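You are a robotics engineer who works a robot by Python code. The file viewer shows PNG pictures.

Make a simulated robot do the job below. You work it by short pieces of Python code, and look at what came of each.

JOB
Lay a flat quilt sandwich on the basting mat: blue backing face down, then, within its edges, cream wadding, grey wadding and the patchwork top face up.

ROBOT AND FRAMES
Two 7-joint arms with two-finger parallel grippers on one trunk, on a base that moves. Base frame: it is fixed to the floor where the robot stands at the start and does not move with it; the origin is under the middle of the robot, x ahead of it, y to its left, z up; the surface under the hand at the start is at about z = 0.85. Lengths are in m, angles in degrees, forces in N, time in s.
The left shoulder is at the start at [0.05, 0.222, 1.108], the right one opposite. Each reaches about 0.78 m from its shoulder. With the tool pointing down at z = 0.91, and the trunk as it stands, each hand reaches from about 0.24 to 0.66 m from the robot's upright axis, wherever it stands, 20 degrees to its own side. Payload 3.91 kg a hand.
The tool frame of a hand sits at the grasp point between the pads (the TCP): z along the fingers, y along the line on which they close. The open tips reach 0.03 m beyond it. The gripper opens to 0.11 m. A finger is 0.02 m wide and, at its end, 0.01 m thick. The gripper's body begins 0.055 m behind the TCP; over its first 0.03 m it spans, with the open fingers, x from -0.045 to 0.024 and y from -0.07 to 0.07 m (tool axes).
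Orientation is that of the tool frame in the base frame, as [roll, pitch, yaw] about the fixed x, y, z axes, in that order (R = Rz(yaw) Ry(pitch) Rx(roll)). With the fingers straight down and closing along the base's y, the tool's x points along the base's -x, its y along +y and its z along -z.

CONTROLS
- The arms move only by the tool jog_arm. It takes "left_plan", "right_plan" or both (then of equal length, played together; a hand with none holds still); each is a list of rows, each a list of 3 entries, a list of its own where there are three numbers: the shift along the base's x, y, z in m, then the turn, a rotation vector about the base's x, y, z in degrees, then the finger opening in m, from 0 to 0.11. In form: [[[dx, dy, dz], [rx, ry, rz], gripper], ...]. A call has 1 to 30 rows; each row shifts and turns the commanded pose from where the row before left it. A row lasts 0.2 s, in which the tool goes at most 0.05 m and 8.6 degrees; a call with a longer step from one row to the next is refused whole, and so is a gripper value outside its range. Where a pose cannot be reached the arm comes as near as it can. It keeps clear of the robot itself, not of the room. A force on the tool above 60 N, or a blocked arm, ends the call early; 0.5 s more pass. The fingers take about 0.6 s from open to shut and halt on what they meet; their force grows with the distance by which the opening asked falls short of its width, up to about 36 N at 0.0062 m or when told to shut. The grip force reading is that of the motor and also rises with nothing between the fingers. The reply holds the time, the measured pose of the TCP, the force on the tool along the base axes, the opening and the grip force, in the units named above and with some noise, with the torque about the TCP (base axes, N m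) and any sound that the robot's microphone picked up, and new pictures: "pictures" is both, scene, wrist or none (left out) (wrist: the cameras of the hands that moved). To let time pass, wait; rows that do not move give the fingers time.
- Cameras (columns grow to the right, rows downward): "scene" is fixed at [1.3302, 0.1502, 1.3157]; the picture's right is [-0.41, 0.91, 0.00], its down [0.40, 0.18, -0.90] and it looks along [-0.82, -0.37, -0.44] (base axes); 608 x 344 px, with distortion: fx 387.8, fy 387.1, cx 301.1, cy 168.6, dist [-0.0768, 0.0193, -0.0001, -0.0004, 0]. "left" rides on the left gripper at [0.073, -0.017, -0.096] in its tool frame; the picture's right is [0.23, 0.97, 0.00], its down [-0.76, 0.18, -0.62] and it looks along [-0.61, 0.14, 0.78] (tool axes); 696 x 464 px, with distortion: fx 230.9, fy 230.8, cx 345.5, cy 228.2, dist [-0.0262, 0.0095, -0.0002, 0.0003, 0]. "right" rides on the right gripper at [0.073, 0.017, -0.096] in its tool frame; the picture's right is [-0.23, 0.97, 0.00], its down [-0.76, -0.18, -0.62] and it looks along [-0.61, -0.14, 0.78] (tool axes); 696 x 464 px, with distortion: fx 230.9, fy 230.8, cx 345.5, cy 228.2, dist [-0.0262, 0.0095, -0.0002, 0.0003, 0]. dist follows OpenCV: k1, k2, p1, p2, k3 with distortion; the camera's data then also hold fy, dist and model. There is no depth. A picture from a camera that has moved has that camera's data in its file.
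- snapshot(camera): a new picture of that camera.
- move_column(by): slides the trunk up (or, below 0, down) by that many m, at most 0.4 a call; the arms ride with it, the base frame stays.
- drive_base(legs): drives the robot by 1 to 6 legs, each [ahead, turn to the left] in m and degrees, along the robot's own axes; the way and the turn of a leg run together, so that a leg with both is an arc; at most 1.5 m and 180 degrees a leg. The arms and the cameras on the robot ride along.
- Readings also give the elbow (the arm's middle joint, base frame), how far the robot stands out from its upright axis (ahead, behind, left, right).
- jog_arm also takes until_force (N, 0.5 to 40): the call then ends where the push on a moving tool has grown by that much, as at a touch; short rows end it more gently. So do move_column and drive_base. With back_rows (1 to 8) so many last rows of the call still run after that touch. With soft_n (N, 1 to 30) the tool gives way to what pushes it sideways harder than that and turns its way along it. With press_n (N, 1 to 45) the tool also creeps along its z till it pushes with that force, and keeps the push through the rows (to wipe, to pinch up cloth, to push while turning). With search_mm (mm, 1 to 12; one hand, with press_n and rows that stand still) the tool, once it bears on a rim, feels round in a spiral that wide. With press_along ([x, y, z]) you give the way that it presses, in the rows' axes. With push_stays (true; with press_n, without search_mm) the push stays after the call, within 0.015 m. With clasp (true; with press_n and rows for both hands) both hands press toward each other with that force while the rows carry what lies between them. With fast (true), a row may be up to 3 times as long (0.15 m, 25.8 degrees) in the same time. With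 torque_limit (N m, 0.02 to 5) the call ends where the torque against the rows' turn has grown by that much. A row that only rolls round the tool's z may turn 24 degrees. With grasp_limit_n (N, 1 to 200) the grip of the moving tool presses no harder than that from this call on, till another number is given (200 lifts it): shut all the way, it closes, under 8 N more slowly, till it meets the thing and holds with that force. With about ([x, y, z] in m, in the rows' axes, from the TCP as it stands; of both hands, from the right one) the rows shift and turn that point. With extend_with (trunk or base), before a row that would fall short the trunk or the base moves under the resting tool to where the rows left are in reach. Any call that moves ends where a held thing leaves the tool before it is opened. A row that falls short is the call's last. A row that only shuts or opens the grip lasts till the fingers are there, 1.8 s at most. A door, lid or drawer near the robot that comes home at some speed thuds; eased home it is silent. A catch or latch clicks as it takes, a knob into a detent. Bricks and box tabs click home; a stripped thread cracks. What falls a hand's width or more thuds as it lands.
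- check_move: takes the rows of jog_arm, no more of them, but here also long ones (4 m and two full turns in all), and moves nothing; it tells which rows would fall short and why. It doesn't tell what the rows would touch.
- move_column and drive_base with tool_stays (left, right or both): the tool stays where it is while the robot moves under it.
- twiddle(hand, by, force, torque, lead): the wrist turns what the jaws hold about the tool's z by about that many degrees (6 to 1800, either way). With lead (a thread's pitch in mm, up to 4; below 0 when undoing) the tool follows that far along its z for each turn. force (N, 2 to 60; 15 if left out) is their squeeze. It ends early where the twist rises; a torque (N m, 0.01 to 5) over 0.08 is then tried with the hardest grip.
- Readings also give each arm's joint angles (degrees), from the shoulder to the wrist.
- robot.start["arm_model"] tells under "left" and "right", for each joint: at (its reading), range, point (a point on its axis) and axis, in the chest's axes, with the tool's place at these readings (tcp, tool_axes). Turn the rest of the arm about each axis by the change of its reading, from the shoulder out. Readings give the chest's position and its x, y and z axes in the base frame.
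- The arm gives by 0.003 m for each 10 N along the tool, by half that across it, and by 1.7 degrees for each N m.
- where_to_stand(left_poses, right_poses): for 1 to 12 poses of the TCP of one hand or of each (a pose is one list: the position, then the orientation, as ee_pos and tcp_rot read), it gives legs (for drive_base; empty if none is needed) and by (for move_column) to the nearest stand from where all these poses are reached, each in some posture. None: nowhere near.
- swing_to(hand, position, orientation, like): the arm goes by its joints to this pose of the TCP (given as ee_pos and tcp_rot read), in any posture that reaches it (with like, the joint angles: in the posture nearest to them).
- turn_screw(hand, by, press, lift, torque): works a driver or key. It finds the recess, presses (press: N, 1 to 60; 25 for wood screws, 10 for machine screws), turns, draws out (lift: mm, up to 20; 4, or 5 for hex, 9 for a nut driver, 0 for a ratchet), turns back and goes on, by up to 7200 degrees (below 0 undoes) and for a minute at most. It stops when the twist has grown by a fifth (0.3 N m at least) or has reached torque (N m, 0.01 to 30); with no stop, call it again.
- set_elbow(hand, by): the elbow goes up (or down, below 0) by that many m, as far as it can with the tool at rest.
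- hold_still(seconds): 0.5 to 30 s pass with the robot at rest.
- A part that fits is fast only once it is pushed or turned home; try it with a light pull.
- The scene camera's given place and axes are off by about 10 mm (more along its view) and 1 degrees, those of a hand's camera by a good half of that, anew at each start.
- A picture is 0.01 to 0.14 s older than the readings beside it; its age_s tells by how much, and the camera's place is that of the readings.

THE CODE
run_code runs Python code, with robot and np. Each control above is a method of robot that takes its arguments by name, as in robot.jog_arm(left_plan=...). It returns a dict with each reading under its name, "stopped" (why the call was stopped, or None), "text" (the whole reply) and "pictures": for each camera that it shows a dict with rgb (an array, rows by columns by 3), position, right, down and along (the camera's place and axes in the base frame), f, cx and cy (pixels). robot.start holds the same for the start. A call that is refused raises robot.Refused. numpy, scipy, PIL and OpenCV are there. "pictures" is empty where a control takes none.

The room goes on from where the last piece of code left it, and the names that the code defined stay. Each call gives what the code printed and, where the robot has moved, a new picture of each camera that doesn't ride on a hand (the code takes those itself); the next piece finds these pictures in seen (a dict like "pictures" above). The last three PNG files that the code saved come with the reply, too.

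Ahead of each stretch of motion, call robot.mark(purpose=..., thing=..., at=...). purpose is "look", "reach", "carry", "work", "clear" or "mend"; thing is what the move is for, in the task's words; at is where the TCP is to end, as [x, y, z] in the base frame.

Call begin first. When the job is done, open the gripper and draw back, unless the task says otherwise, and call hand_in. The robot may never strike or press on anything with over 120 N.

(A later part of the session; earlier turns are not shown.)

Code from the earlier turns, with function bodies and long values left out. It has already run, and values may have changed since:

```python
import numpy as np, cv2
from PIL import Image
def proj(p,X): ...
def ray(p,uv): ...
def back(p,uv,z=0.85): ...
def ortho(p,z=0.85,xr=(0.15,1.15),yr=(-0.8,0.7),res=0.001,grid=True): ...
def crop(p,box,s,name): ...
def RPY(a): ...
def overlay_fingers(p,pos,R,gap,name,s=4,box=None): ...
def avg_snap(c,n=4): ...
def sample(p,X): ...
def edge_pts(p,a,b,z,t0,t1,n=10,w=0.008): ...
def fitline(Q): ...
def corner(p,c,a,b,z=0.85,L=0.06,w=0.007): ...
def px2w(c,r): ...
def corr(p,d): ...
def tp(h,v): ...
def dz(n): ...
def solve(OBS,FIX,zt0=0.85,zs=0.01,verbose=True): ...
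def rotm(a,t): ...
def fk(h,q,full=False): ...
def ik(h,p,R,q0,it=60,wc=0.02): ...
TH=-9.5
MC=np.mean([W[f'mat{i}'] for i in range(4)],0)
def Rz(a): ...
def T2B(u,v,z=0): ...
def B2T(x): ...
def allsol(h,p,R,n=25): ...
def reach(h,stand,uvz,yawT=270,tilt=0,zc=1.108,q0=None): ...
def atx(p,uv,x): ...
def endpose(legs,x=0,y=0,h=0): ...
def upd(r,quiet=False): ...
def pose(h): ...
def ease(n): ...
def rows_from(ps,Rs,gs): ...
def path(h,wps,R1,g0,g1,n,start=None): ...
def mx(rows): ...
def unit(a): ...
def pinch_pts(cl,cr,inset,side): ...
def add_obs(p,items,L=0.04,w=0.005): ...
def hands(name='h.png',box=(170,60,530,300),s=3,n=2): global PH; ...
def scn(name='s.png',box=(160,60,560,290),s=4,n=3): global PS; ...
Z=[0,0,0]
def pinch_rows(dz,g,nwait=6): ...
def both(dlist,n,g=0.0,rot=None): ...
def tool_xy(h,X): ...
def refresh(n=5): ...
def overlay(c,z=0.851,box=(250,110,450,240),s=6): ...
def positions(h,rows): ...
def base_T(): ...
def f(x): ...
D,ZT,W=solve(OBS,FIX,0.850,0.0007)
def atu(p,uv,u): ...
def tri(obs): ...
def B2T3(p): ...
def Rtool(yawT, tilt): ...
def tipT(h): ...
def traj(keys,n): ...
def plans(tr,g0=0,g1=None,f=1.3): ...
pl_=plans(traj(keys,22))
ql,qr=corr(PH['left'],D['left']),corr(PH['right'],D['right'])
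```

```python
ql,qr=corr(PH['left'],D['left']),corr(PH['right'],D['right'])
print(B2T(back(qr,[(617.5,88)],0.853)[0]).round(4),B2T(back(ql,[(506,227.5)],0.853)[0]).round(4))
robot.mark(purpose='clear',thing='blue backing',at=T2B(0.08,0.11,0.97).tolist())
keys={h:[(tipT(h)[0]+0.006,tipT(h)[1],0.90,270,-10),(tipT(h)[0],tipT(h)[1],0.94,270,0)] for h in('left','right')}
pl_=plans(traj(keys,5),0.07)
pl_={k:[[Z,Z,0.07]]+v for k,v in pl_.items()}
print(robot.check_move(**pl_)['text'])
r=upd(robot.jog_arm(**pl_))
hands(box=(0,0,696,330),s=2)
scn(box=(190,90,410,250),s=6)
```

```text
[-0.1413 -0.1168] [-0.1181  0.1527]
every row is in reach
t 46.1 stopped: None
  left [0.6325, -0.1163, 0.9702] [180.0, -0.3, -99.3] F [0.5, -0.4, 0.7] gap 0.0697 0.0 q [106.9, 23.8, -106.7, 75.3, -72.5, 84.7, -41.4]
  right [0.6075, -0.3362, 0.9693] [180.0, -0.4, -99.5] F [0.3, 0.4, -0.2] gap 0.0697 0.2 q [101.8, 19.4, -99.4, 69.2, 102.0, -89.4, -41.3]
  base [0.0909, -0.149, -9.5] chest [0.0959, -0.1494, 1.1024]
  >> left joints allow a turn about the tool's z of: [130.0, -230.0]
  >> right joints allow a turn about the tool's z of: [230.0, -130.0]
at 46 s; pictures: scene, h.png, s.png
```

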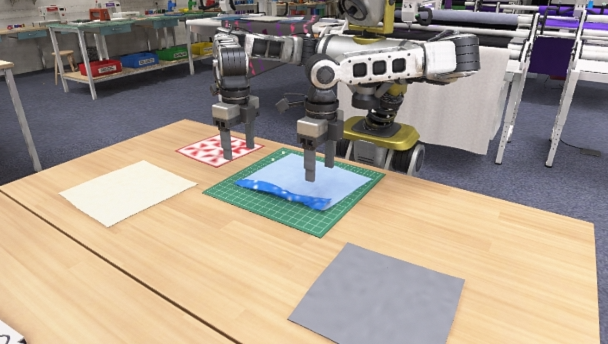

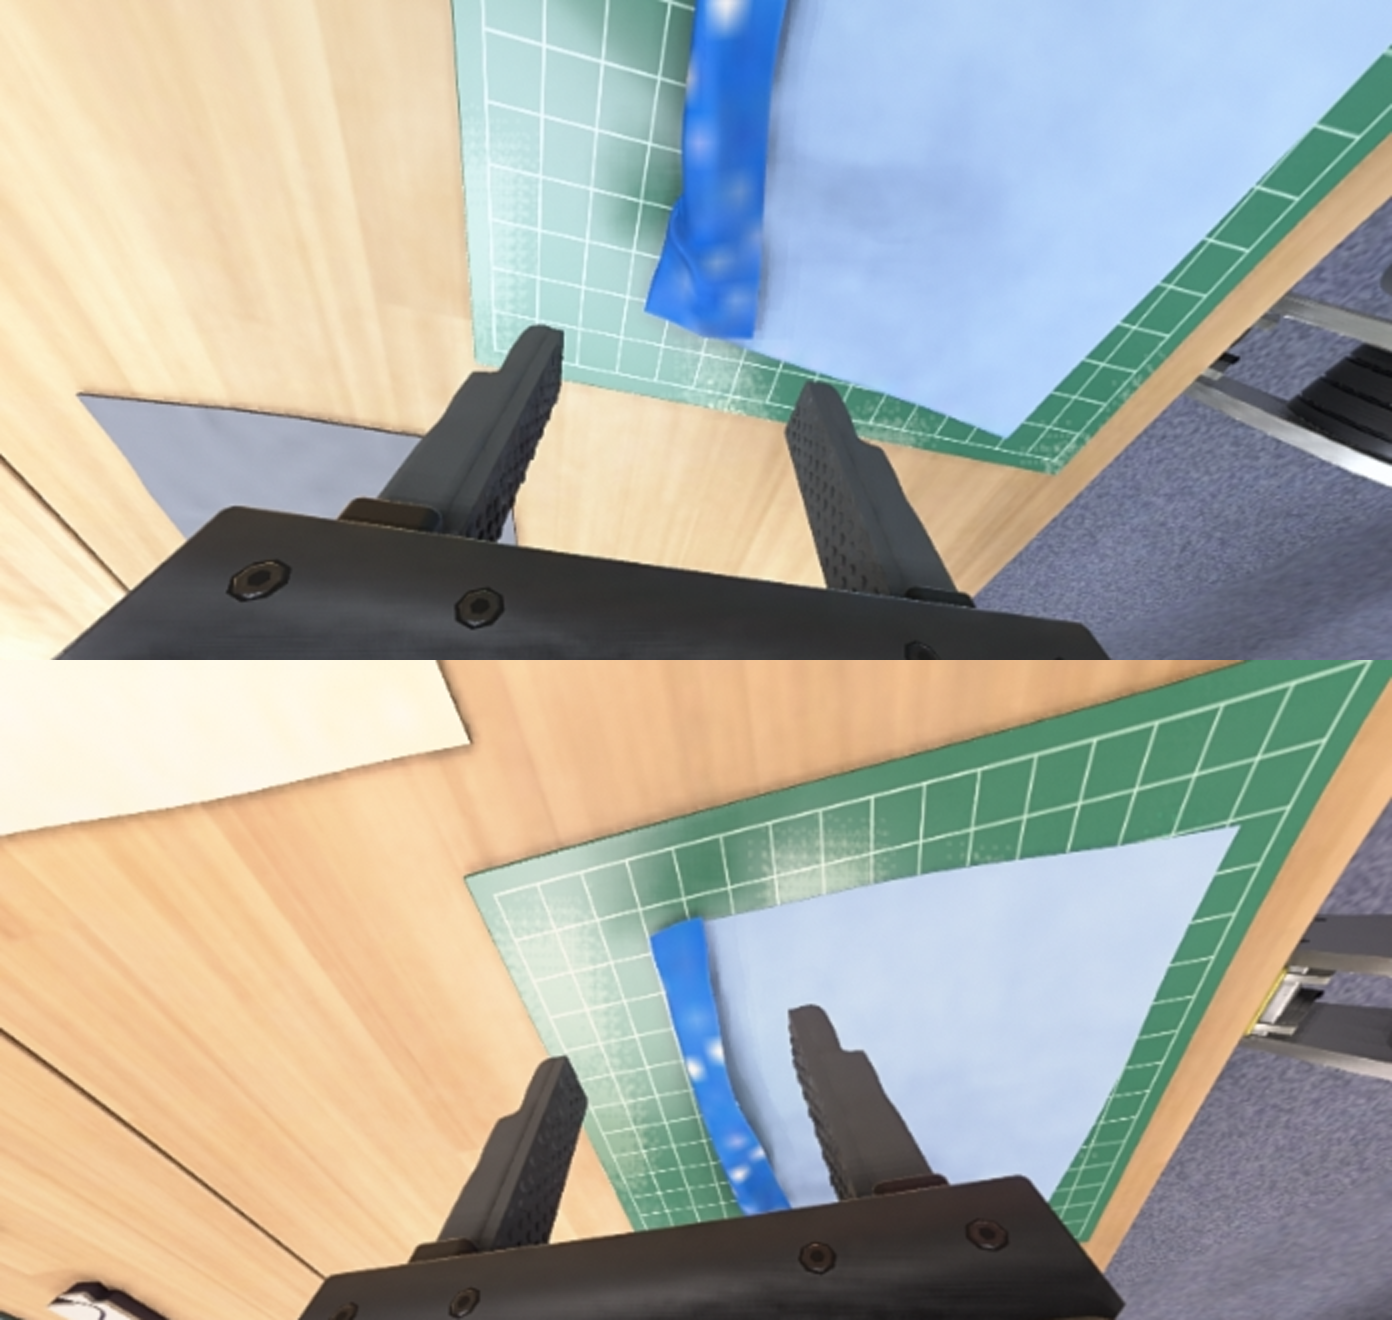

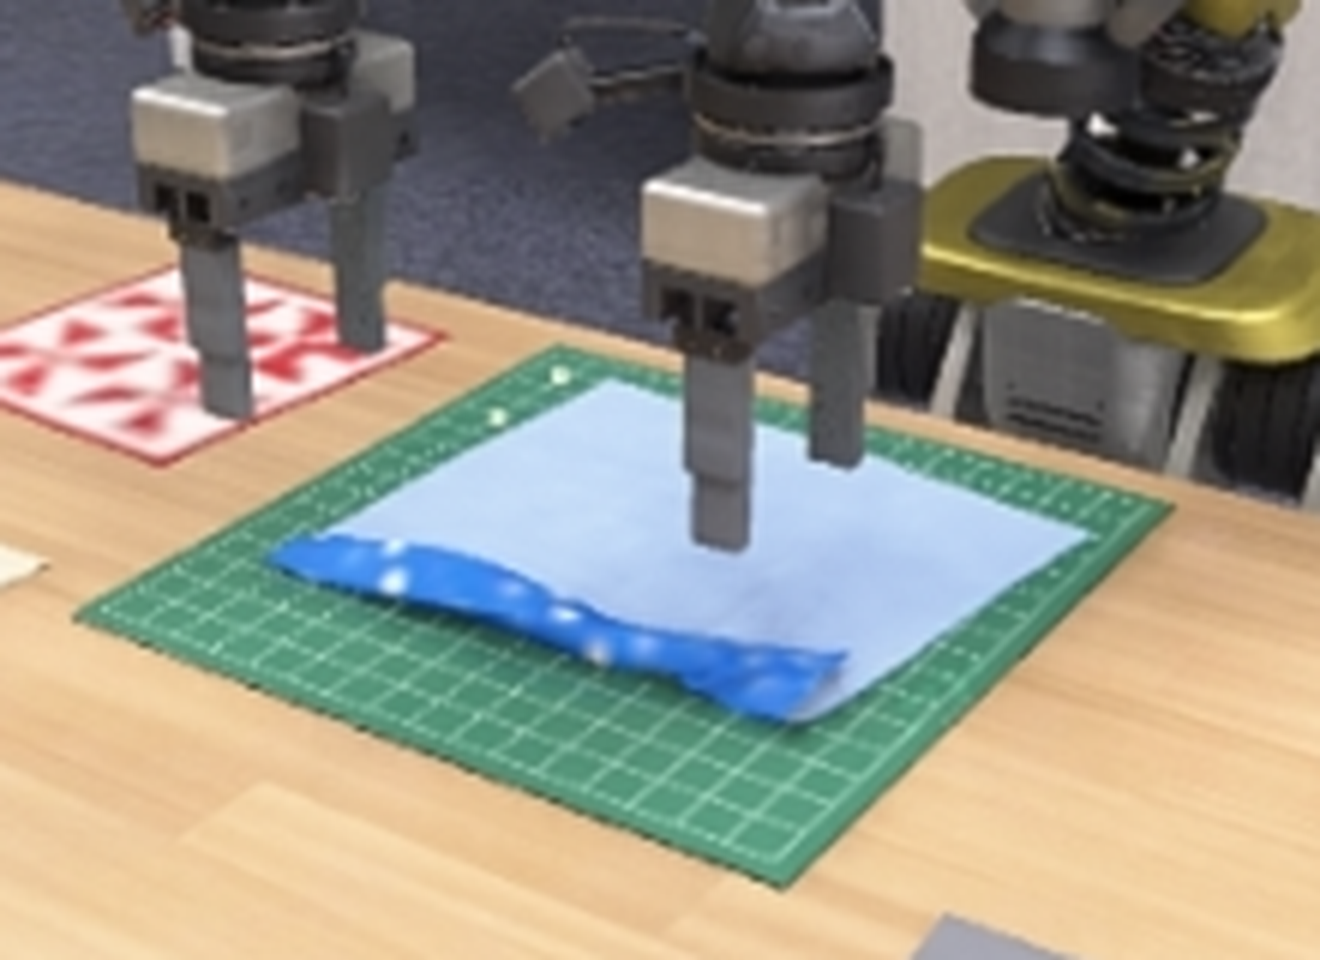

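```python
ql,qr,ps=corr(PH['left'],D['left']),corr(PH['right'],D['right']),corr(PS,D['scene'])
def sp(uv,o=(190,90),s=6): return (np.array(uv)+.5)/s-.5+o
def hp(uv,s=2): return (np.array(uv)+.5)/s-.5
print('L corner',B2T3(tri([(ql,hp((753,338))),(ps,sp((849,652)))])).round(4))
print('L fold',B2T3(tri([(ql,hp((645,312))),(ps,sp((785,717)))])).round(4))
print('R corner',B2T3(tri([(qr,hp((702,257))),(ps,sp((315,535)))])).round(4))
print('R fold',B2T3(tri([(qr,hp((651,276))),(ps,sp((268,560)))])).round(4))
print('dots',B2T3(tri([(qr,hp((718,392))),(ps,sp((395,545)))])).round(4),B2T3(tri([(qr,hp((695,410))),(ps,sp((393,580)))])).round(4),B2T3(tri([(qr,hp((757,494))),(ps,sp((562,613)))])).round(4))
def orthoT(p,z=0.853,ur=(-0.2,0.2),vr=(-0.2,0.2),res=0.0006,grid=0.05):
    us=np.arange(ur[1],ur[0],-res);vs=np.arange(vr[1],vr[0],-res);U,V=np.meshgrid(us,vs,indexing='ij')
    X=np.stack([U,V,np.zeros_like(U)],-1)@Rz(TH).T+[*MC,z]
    uv=np.nan_to_num(proj(p,X).astype(np.float32),nan=-10);o=cv2.remap(p['rgb'],uv[...,0],uv[...,1],cv2.INTER_CUBIC).copy()
    if grid:
        for u in np.arange(np.ceil(ur[0]/grid)*grid,ur[1],grid):
            r=int(round((ur[1]-u)/res));cv2.line(o,(0,r),(12,r),(255,0,0),1);cv2.putText(o,'%.2f'%u,(14,r+4),0,0.4,(255,0,0),1)
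        for v in np.arange(np.ceil(vr[0]/grid)*grid,vr[1],grid):
            c=int(round((vr[1]-v)/res));cv2.line(o,(c,0),(c,12),(255,0,0),1);cv2.putText(o,'%.2f'%v,(c-14,24),0,0.4,(255,0,0),1)
    return o
Image.fromarray(np.hstack([orthoT(ql),orthoT(qr)])).save('a.png')
crop(PH['right'],(300,110,420,290),6,'b.png')
crop(PH['left'],(300,0,420,190),6,'c.png')
```

```text
L corner [0.0423 0.1223 0.8646]
L fold [0.0911 0.1227 0.8611]
R corner [ 0.0723 -0.1278  0.8551]
R fold [ 0.0983 -0.1272  0.8558]
dots [ 0.08   -0.0713  0.871 ] [ 0.0944 -0.0602  0.8649] [0.072  0.0088 0.861 ]
at 46 s; pictures: a.png, b.png, c.png
```

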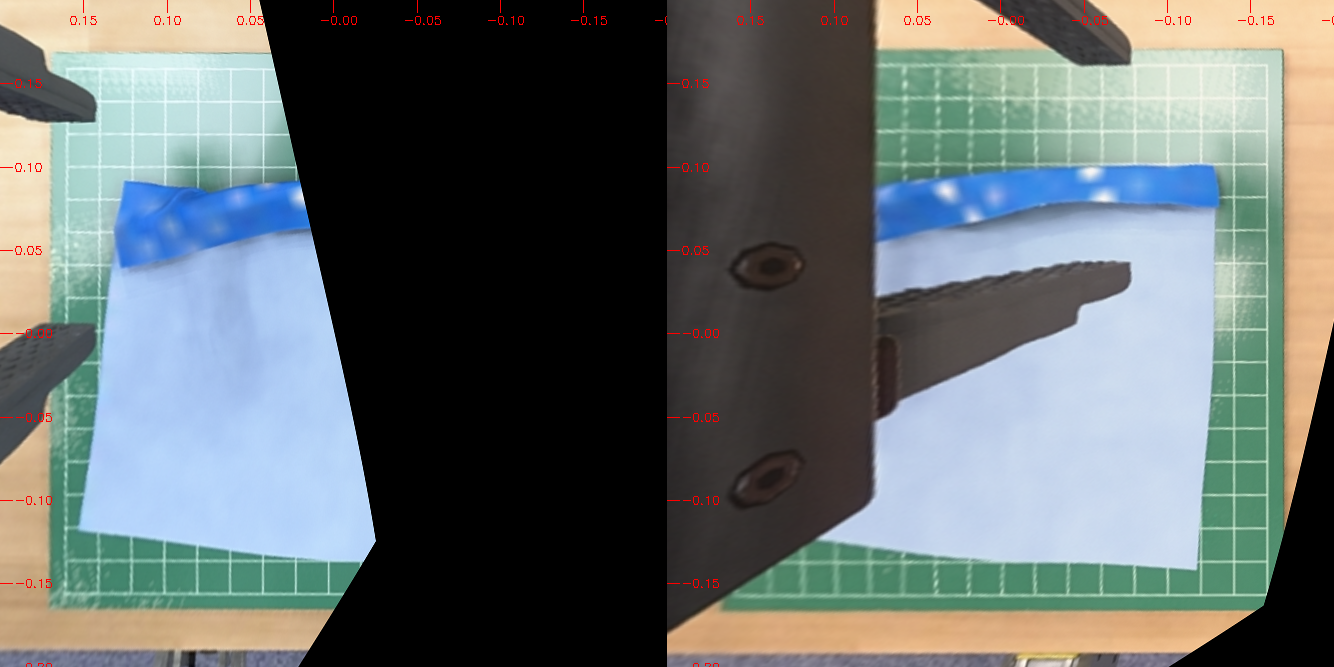

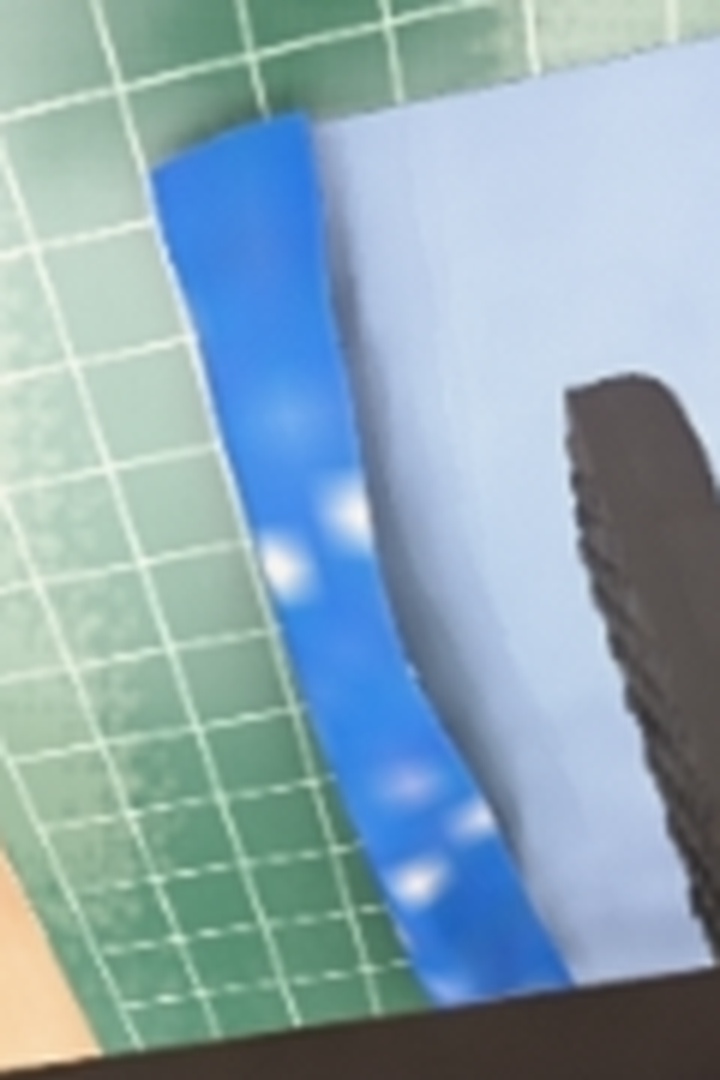

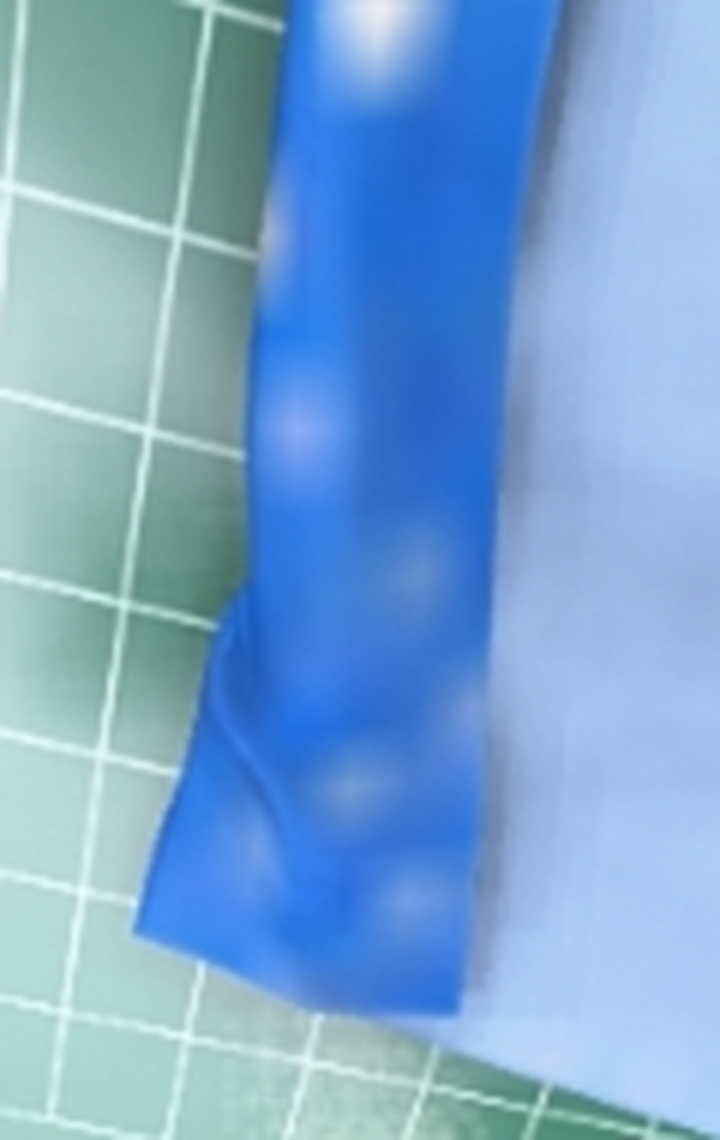

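```python
robot.mark(purpose='mend',thing='folded edge of the blue backing',at=T2B(0.16,0.1,0.886).tolist())
keys={'left':[(0.03,0.109,0.905,270,0),(0.018,0.108,0.860,270,0)],'right':[(0.053,-0.085,0.905,270,0),(0.043,-0.073,0.860,270,0)]}
pl_=plans(traj(keys,7),0.07,0.0,f=2.5)
print(robot.check_move(**pl_)['text'])
r=upd(robot.jog_arm(**pl_))
print([tipT(h).round(4) for h in('left','right')])
rows=[[[0,0,-0.002],Z,0.0]]*5+[[[0,0,0.003],Z,0.0]]
r=upd(robot.jog_arm(left_plan=rows,right_plan=rows,until_force=1.5,back_rows=1))
print([tipT(h).round(4) for h in('left','right')])
hands()
```

```text
every row is in reach
t 47.9 stopped: None
  left [0.5744, -0.1078, 0.8908] [179.9, -0.3, -99.4] F [-0.3, -0.5, 0.8] gap 0.0 27.8 q [102.2, 29.7, -111.6, 93.8, -80.0, 73.9, -29.2]
  right [0.5697, -0.2905, 0.8888] [179.8, 0.1, -99.4] F [0.9, 0.1, 1.3] gap 0.0 27.8 q [94.3, 19.0, -101.6, 81.1, 95.8, -80.5, -28.9]
  base [0.0909, -0.149, -9.5] chest [0.0944, -0.1484, 1.1073]
  >> left joints allow a turn about the tool's z of: [140.0, -210.0]
  >> right joints allow a turn about the tool's z of: [200.0, -140.0]
[array([0.0176, 0.108 , 0.8608]), array([ 0.043 , -0.0727,  0.8588])]
t 49.9 stopped: None
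  left [0.5747, -0.1073, 0.8879] [179.9, -0.3, -99.4] F [-0.4, 0.5, -0.3] gap 0.0 28.2 q [101.8, 29.7, -111.7, 93.7, -80.3, 73.7, -29.2]
  right [0.5694, -0.2897, 0.8868] [179.8, 0.1, -99.4] F [0.0, 0.1, -0.2] gap 0.0 28.3 q [93.9, 19.0, -101.5, 81.0, 95.5, -80.4, -28.9]
  base [0.0909, -0.149, -9.5] chest [0.0943, -0.1484, 1.1072]
  >> left joints allow a turn about the tool's z of: [140.0, -210.0]
  >> right joints allow a turn about the tool's z of: [200.0, -140.0]
  >> a touch in row 5; it went on from row 6
[array([0.0178, 0.1086, 0.8579]), array([ 0.0426, -0.072 ,  0.8568])]
at 50 s; pictures: scene, h.png
```

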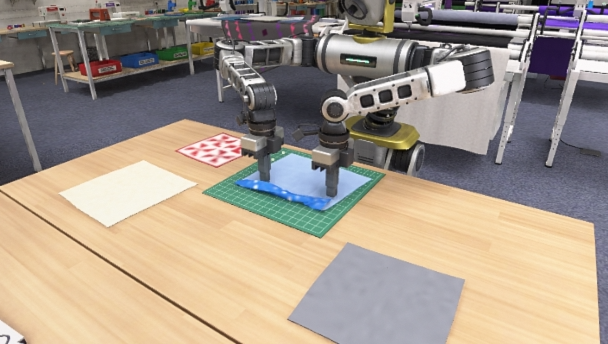

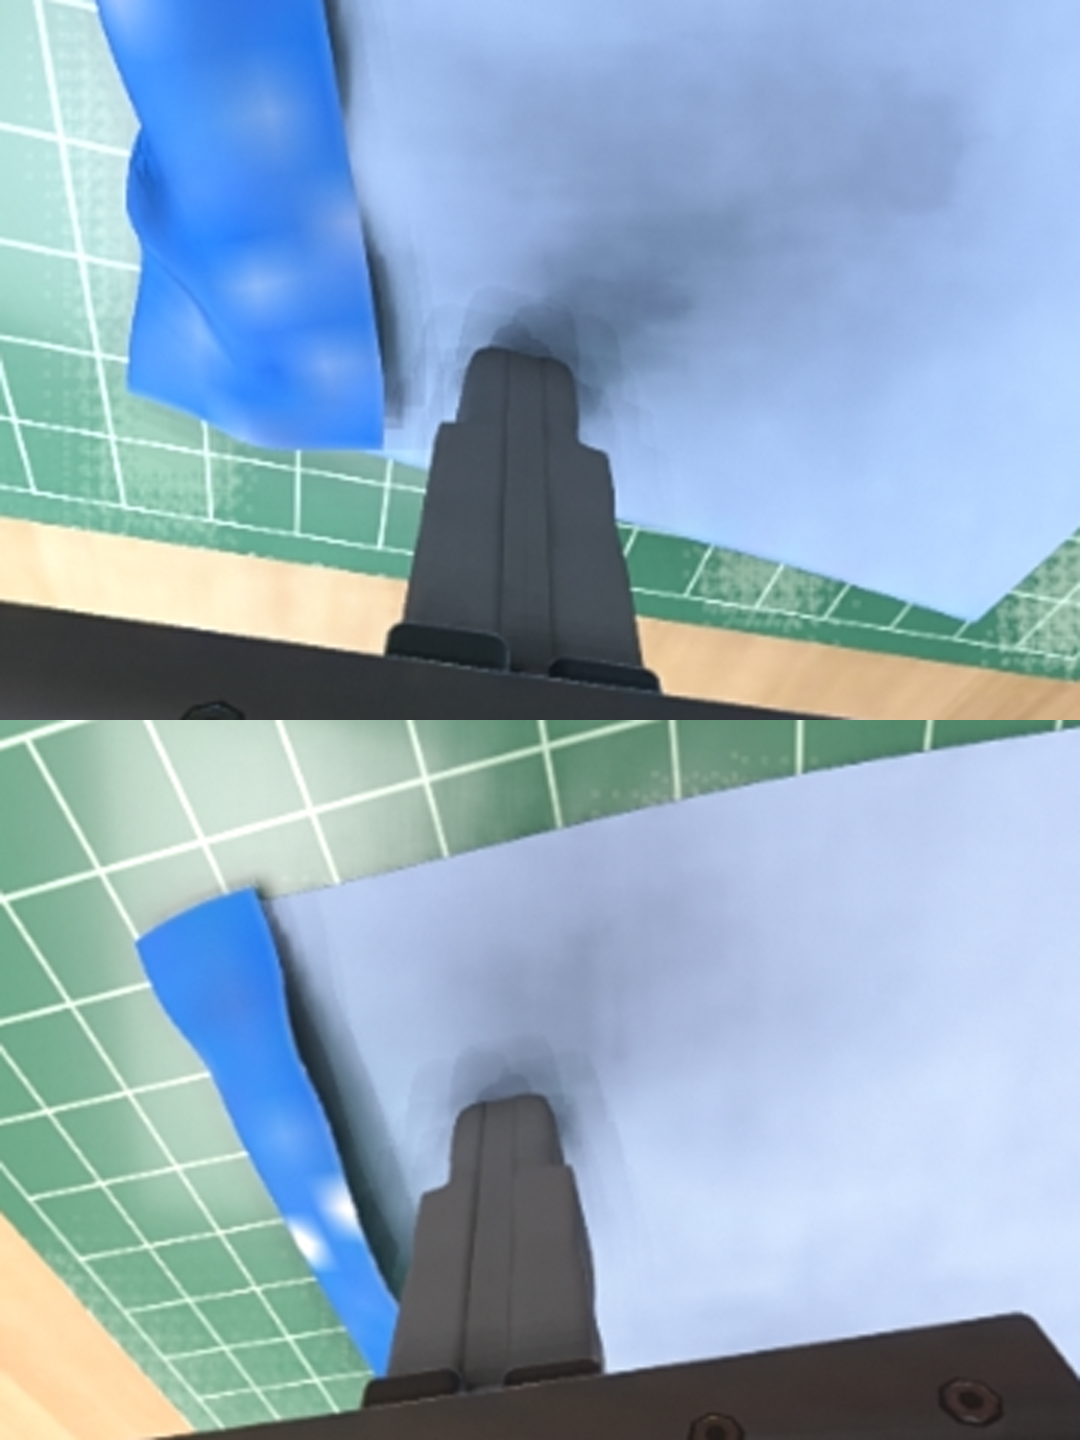

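```python
keys={'left':[(0.072,0.105,0.857,270,0)],'right':[(0.088,-0.076,0.857,270,0)]}
r=upd(robot.jog_arm(**plans(traj(keys,7))))
print([tipT(h).round(4) for h in('left','right')])
hands(box=(100,0,696,300),s=2)
scn(box=(190,90,410,250),s=6)
```

```text
t 51.7 stopped: None
  left [0.6277, -0.1205, 0.8869] [-179.9, 0.6, -99.5] F [-0.8, 0.2, -0.9] gap 0.0 28.1 q [98.7, 22.8, -110.0, 76.7, -78.3, 76.4, -38.9]
  right [0.6148, -0.3027, 0.8865] [179.8, 0.1, -99.4] F [-0.9, -0.2, -0.2] gap 0.0 28.4 q [92.1, 14.1, -100.1, 65.8, 96.0, -82.2, -39.0]
  base [0.0909, -0.149, -9.5] chest [0.0944, -0.1483, 1.1073]
  >> left joints allow a turn about the tool's z of: [130.0, -220.0]
  >> right joints allow a turn about the tool's z of: [210.0, -130.0]
[array([0.0723, 0.1048, 0.8569]), array([ 0.0895, -0.0773,  0.8565])]
at 52 s; pictures: scene, h.png, s.png
```

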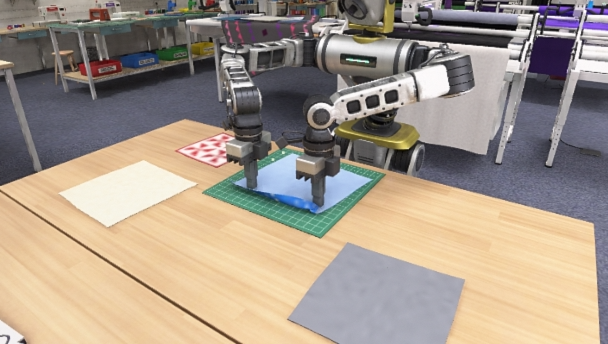

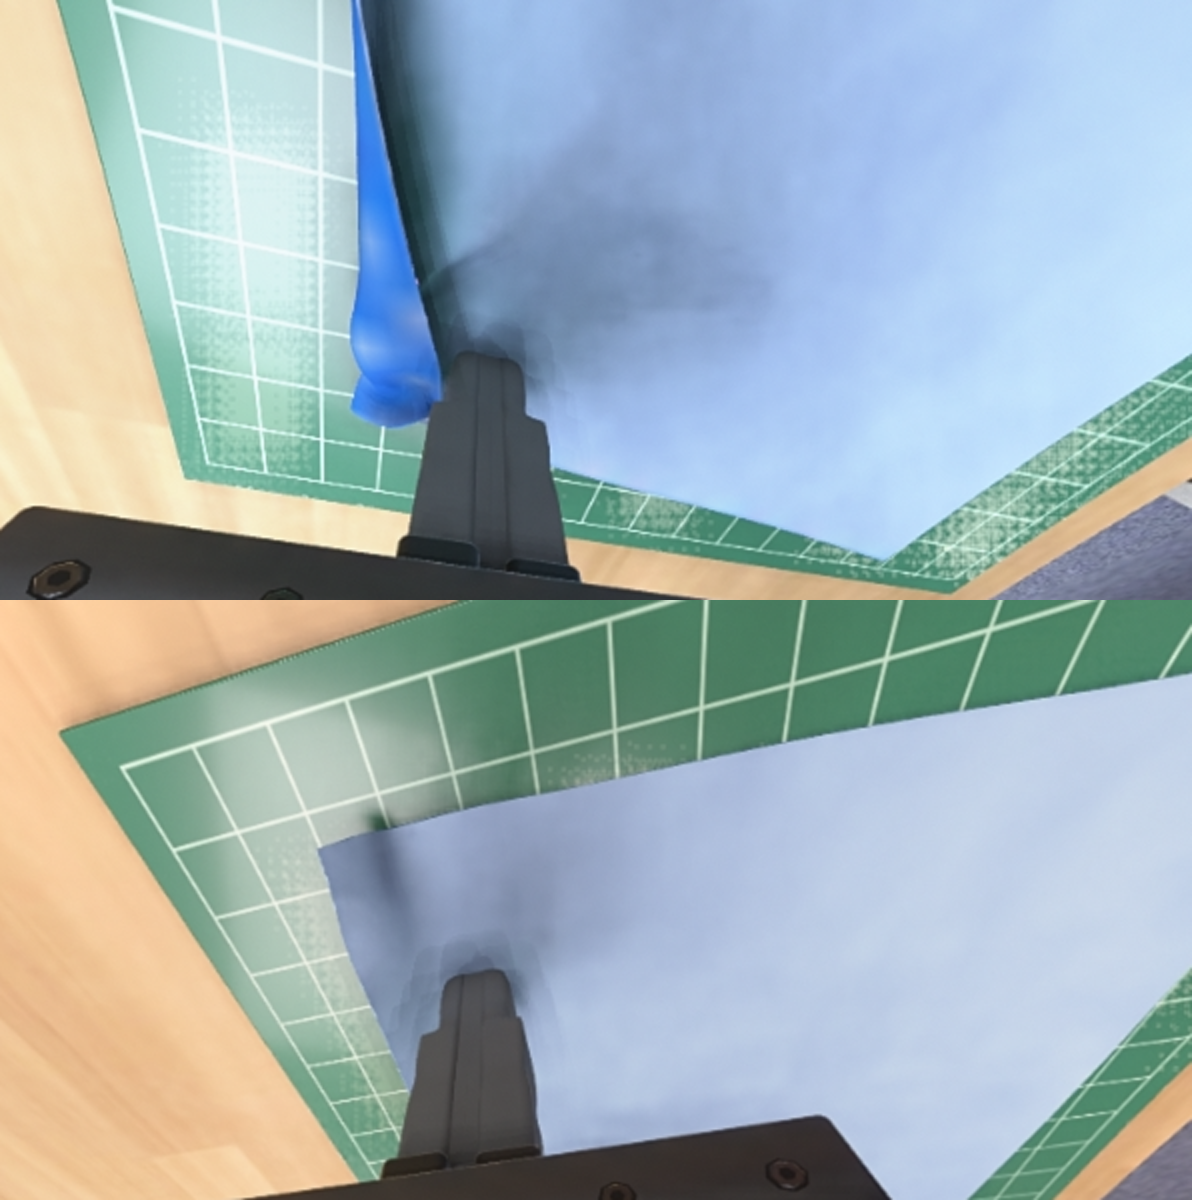

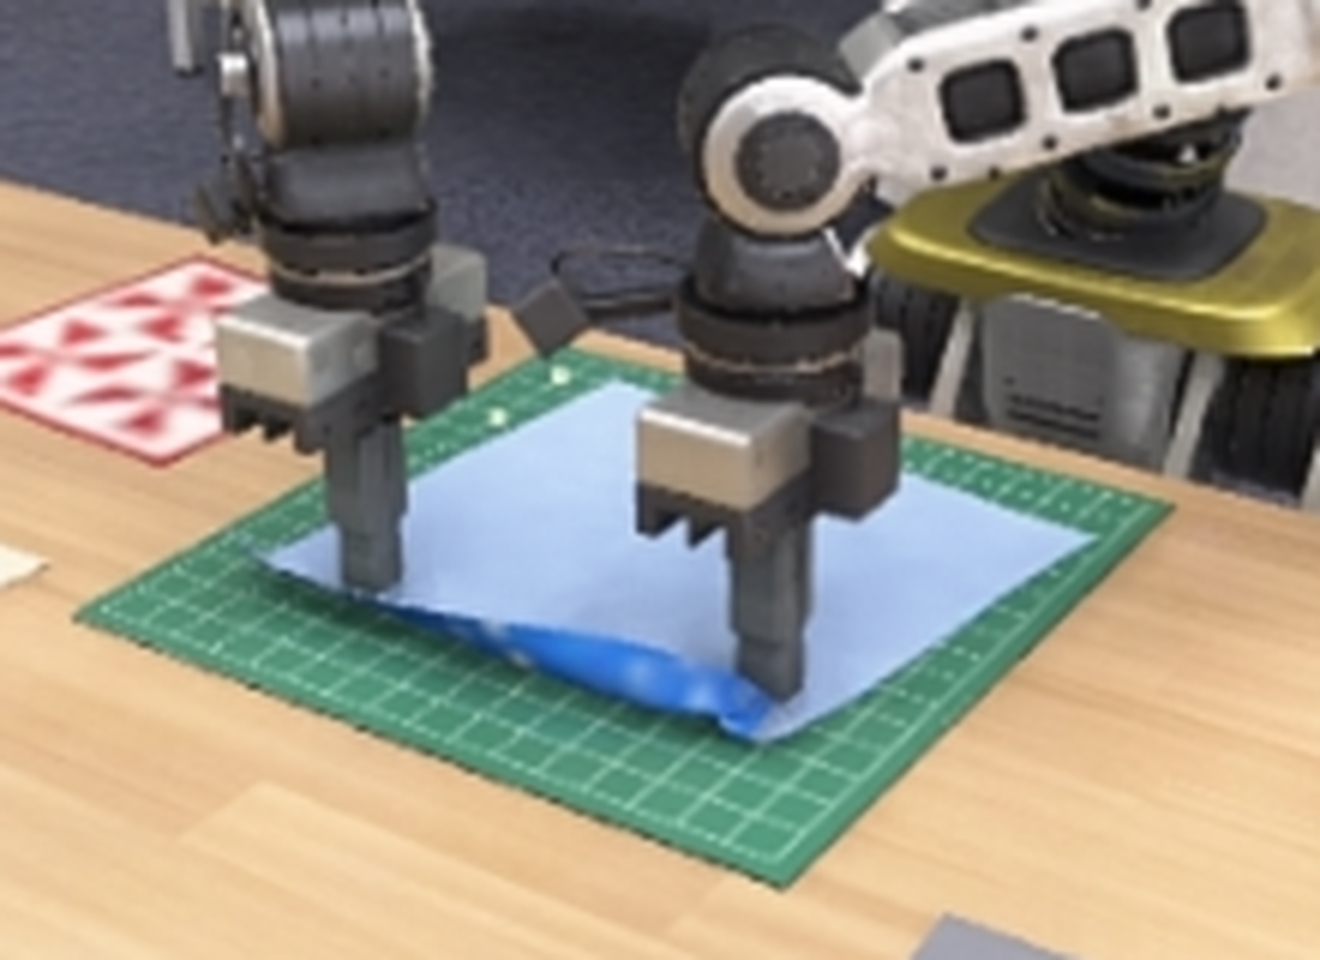

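```python
keys={'left':[(0.115,0.103,0.857,270,0),(0.158,0.101,0.857,270,0)],'right':[(0.108,-0.10,0.857,270,0),(0.14,-0.115,0.857,270,0)]}
pl_=plans(traj(keys,10))
print(robot.check_move(**pl_)['text'])
r=upd(robot.jog_arm(**pl_))
print([tipT(h).round(4) for h in('left','right')])
hands(box=(100,0,696,300),s=2)
scn(box=(190,90,410,250),s=6)
```

```text
every row is in reach
t 54.3 stopped: None
  left [0.7106, -0.1371, 0.8862] [179.8, -0.2, -99.6] F [1.2, -0.5, -0.7] gap 0.0 27.8 q [92.1, 6.4, -106.8, 37.0, -75.2, 81.9, -60.8]
  right [0.6573, -0.3472, 0.8874] [-179.8, -0.3, -99.4] F [0.3, 0.3, 0.7] gap 0.0 28.5 q [90.4, 10.8, -98.6, 48.1, 95.7, -84.0, -53.1]
  base [0.0909, -0.149, -9.5] chest [0.0943, -0.1484, 1.1073]
  >> left joints allow a turn about the tool's z of: [110.0, -230.0]
  >> right joints allow a turn about the tool's z of: [230.0, -120.0]
[array([0.1567, 0.1017, 0.8562]), array([ 0.139 , -0.1144,  0.8574])]
at 54 s; pictures: scene, h.png, s.png
```

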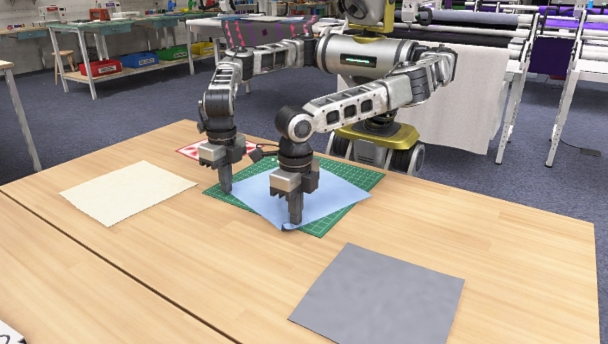

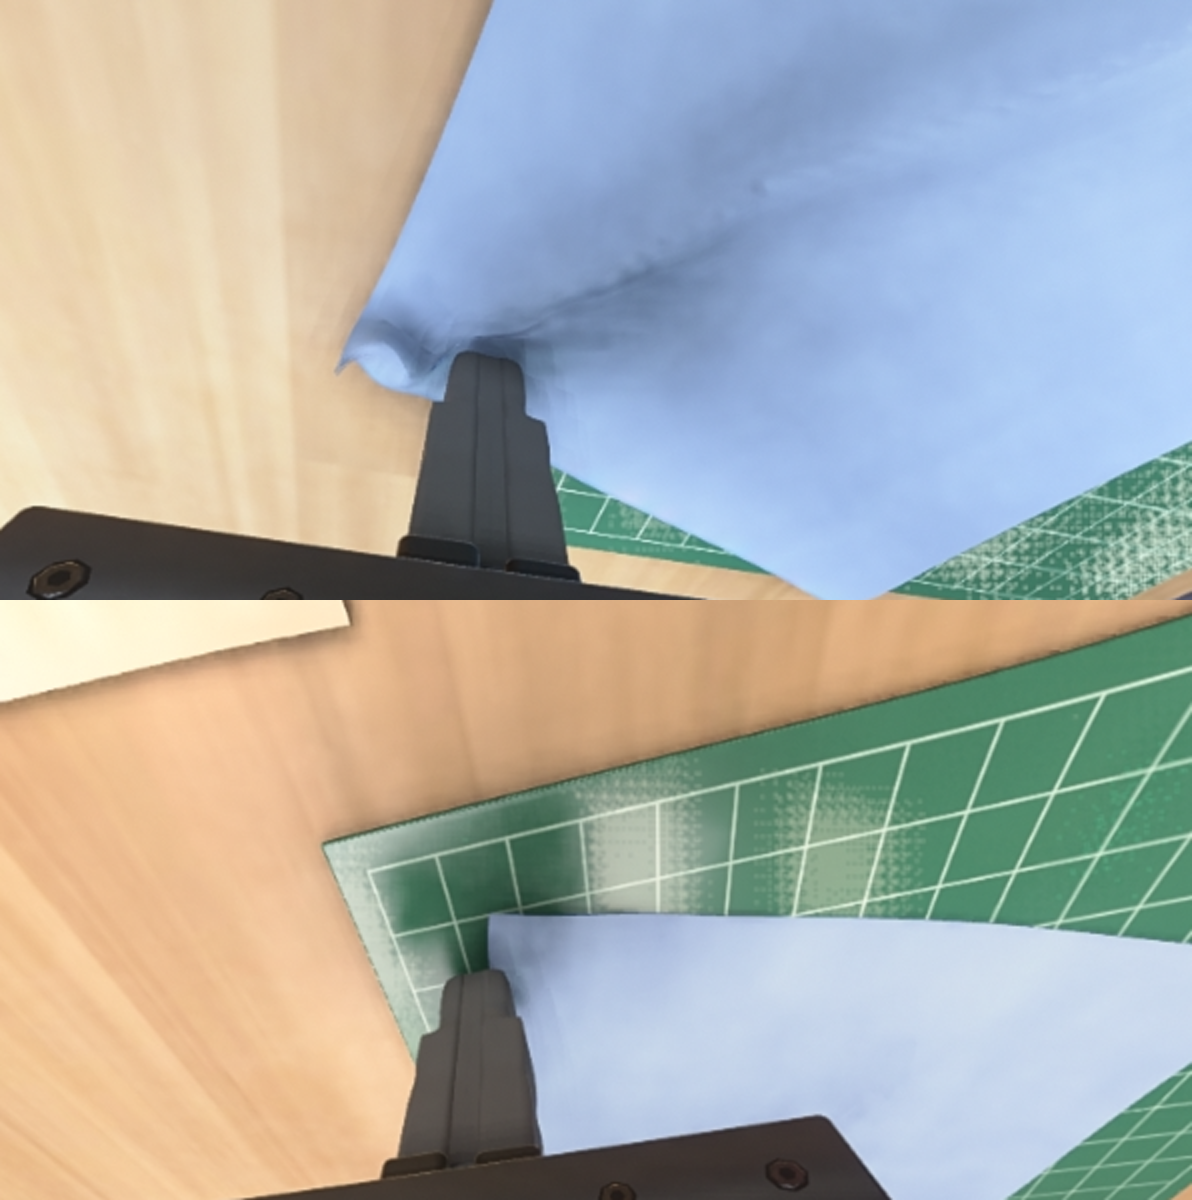

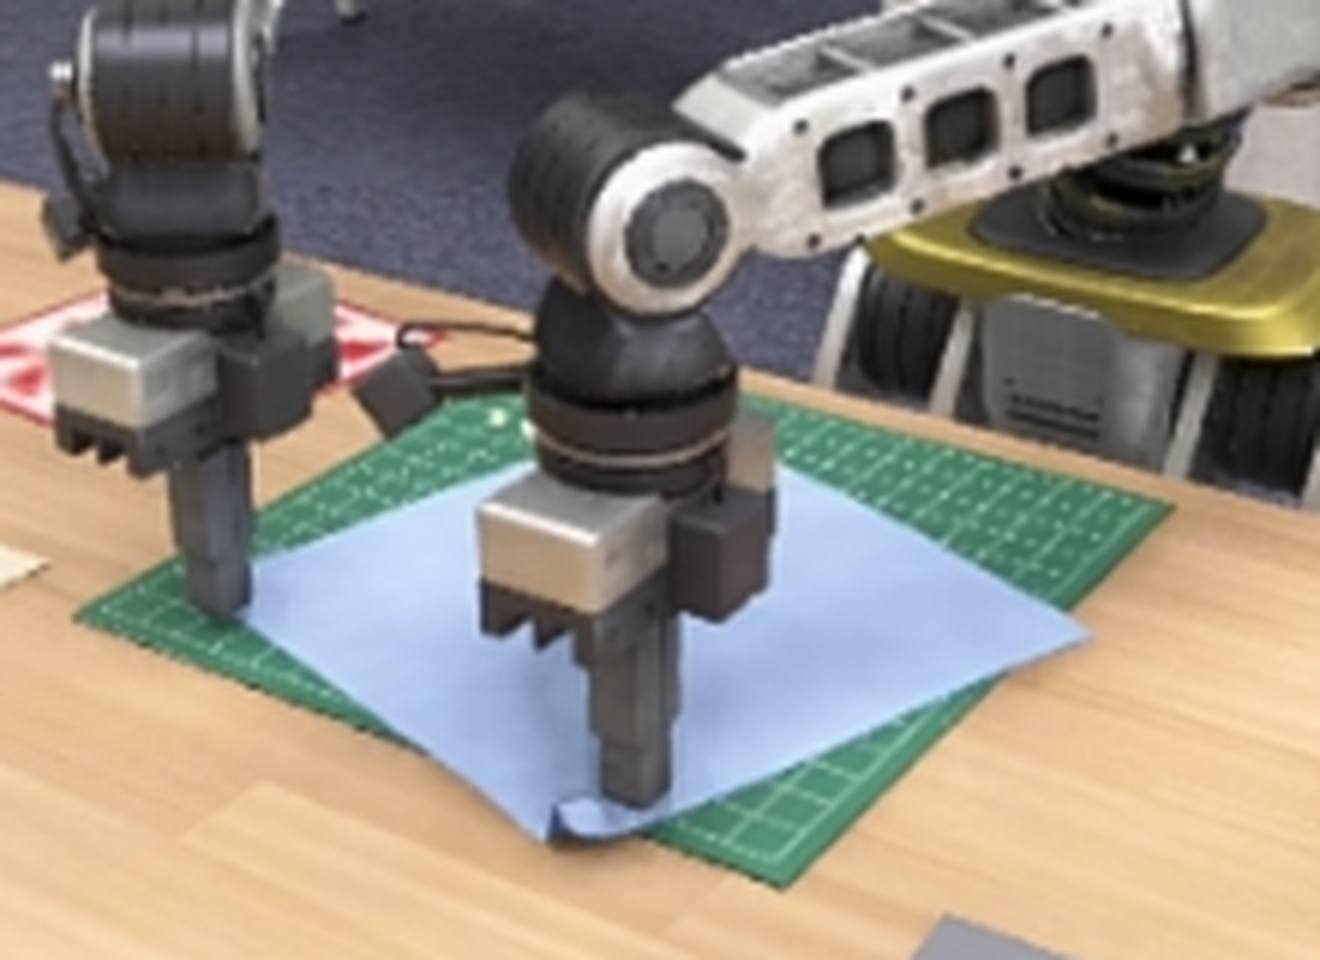

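```python
ql,qr,ps=corr(PH['left'],D['left']),corr(PH['right'],D['right']),corr(PS,D['scene'])
print('NL',B2T(back(ps,[sp((1093,634))],0.851)[0]).round(4),'FL',B2T(back(ps,[sp((548,843))],0.851)[0]).round(4),'FR',B2T(back(qr,[hp((490,313))+[100,0]],0.854)[0]).round(4))
print('kink',B2T3(tri([(ql,hp((340,370))+[100,0]),(ps,sp((548,843)))])).round(4),B2T3(tri([(ql,hp((358,358))+[100,0]),(ps,sp((558,803)))])).round(4))
Image.fromarray(np.hstack([orthoT(q,ur=(-0.2,0.25),vr=(-0.2,0.24),res=0.0008) for q in(ql,qr,ps)])).save('a.png')
crop(PH['left'],(240,130,380,230),9,'b.png')
crop(PS,(265,205,320,240),20,'c.png')
```

```text
NL [-0.0428  0.1864] FL [0.1919 0.0877] FR [ 0.1312 -0.1404]
kink [0.2003 0.0982 0.8614] [0.1917 0.0922 0.8691]
at 54 s; pictures: a.png, b.png, c.png
```

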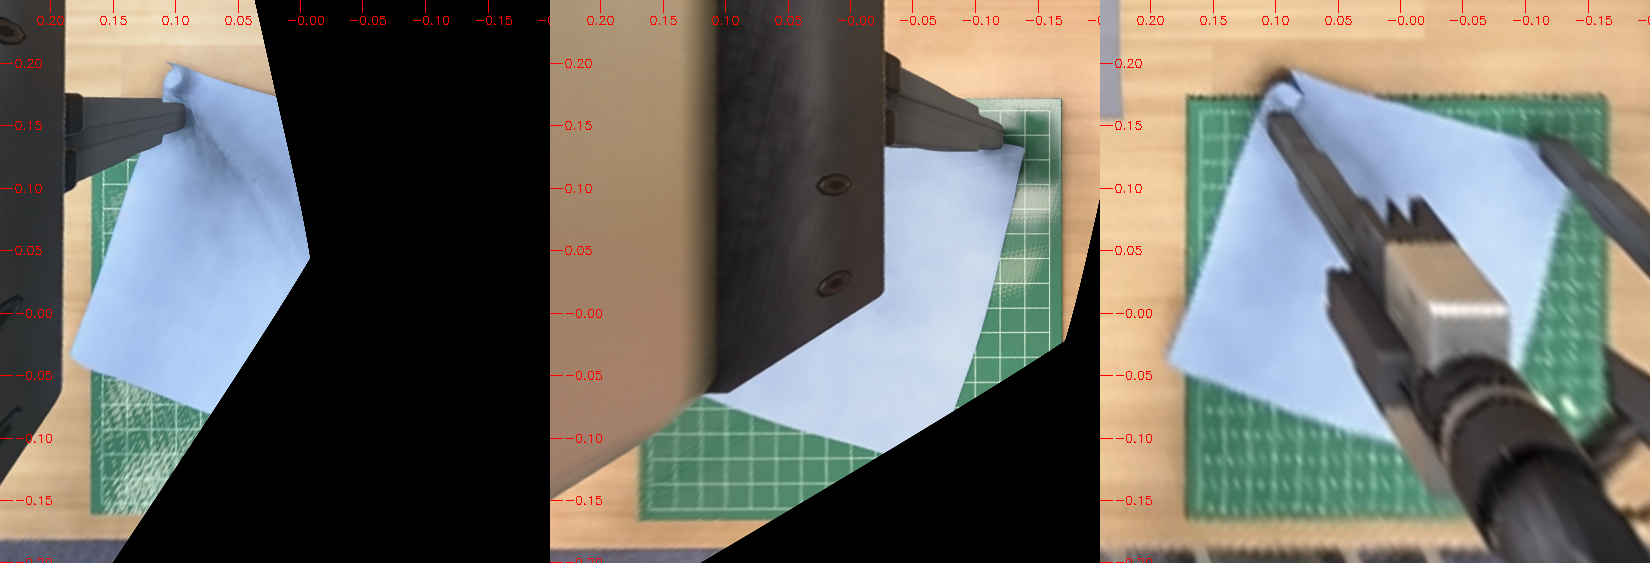

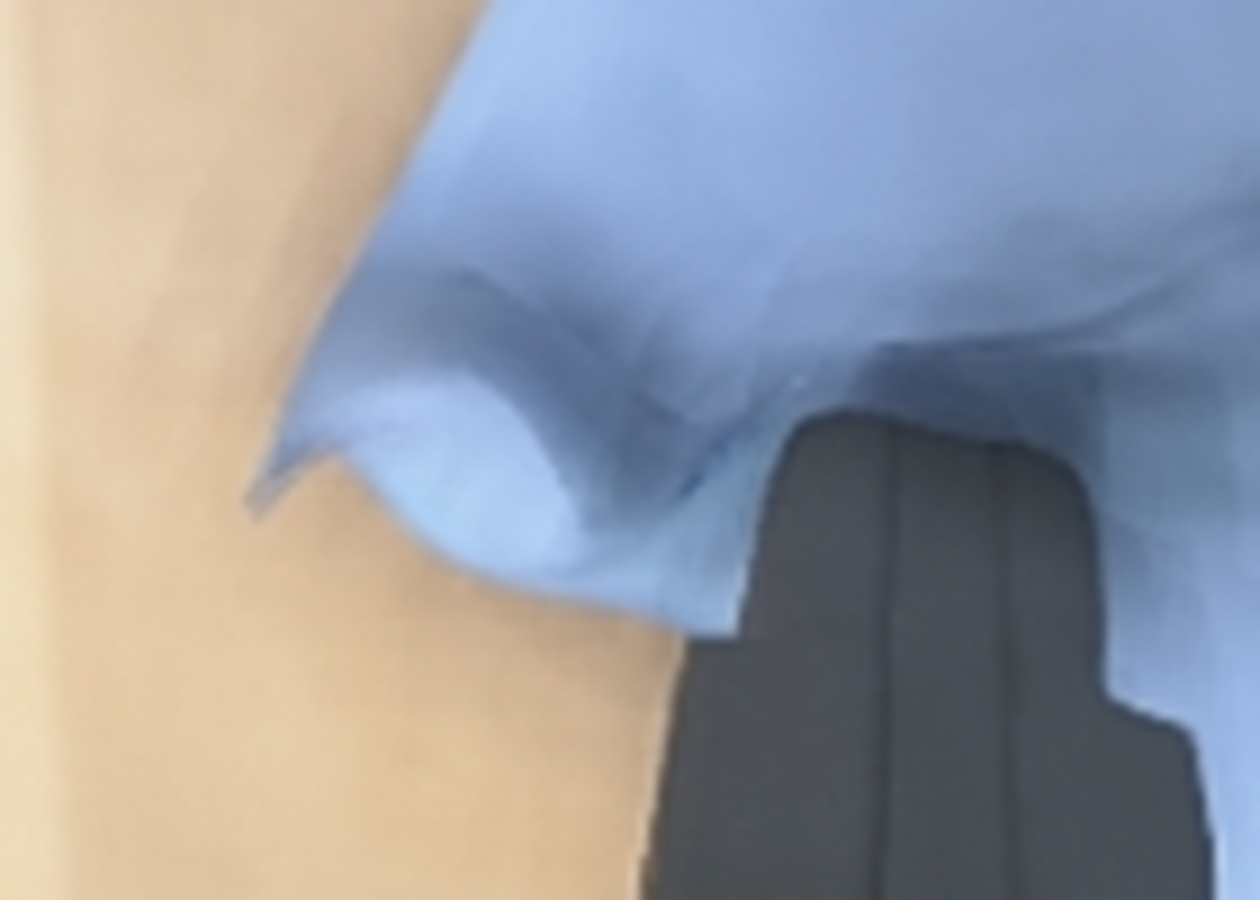

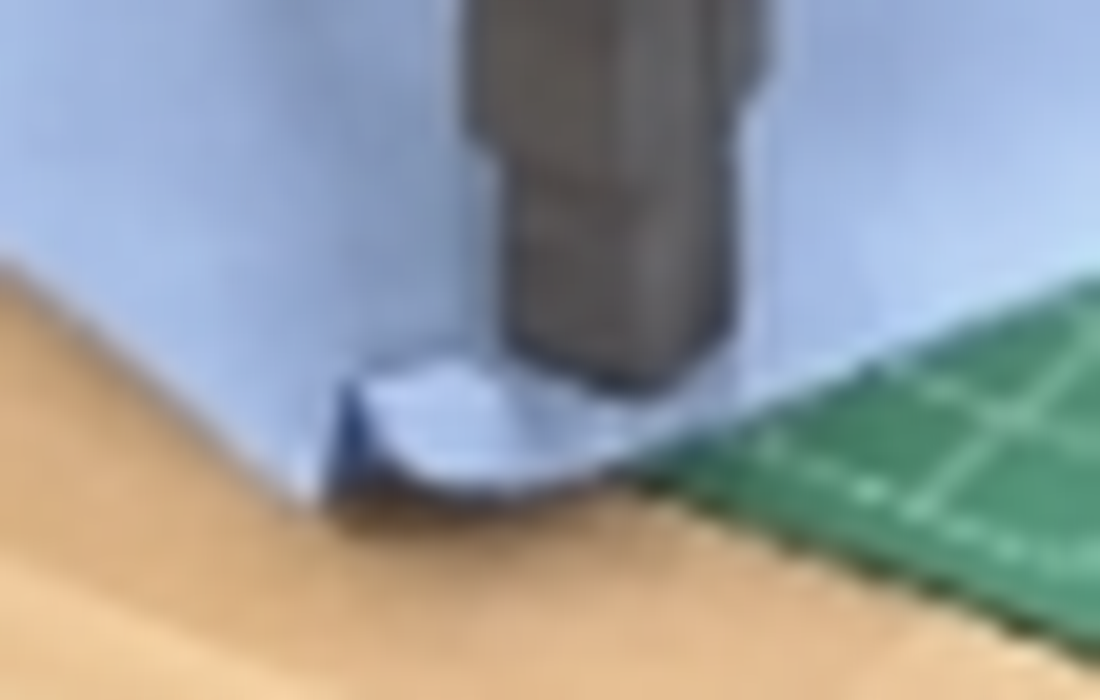

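```python
robot.mark(purpose='mend',thing='blue backing',at=T2B(-0.1,0.102,0.884).tolist())
keys={'left':[(0.152,0.102,0.88,270,0),(0.07,0.128,0.895,266,0),(-0.015,0.148,0.875,262,0),(-0.022,0.150,0.859,262,0)],
      'right':[(0.139,-0.114,0.868,270,0),(0.122,-0.109,0.875,266,0),(0.107,-0.105,0.868,262,0),(0.105,-0.105,0.859,262,0)]}
pl_=plans(traj(keys,10));print([mx(v) for v in pl_.values()])
print(robot.check_move(**pl_)['text'])
r=upd(robot.jog_arm(**pl_))
print([tipT(h).round(4) for h in('left','right')])
hands(box=(0,0,696,330),s=2)
scn(box=(190,90,410,250),s=6)
```

```text
[(np.float64(0.0308), np.float64(1.52)), (np.float64(0.007), np.float64(1.52))]
every row is in reach
t 56.9 stopped: None
  left [0.5426, -0.0596, 0.8892] [-179.7, -0.2, -107.4] F [0.6, -0.2, -0.1] gap 0.0 28.1 q [102.1, 40.6, -111.9, 106.3, -84.9, 73.9, -34.6]
  right [0.6254, -0.3326, 0.8891] [-179.7, 0.2, -107.7] F [0.5, -0.1, 0.1] gap 0.0 27.8 q [90.9, 16.5, -99.1, 63.4, 94.5, -82.1, -35.3]
  base [0.0909, -0.149, -9.5] chest [0.0955, -0.1492, 1.114]
  >> left joints allow a turn about the tool's z of: [130.0, -210.0]
  >> right joints allow a turn about the tool's z of: [210.0, -130.0]
[array([-0.0216,  0.1503,  0.8592]), array([ 0.1052, -0.105 ,  0.8591])]
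at 57 s; pictures: scene, h.png, s.png
```

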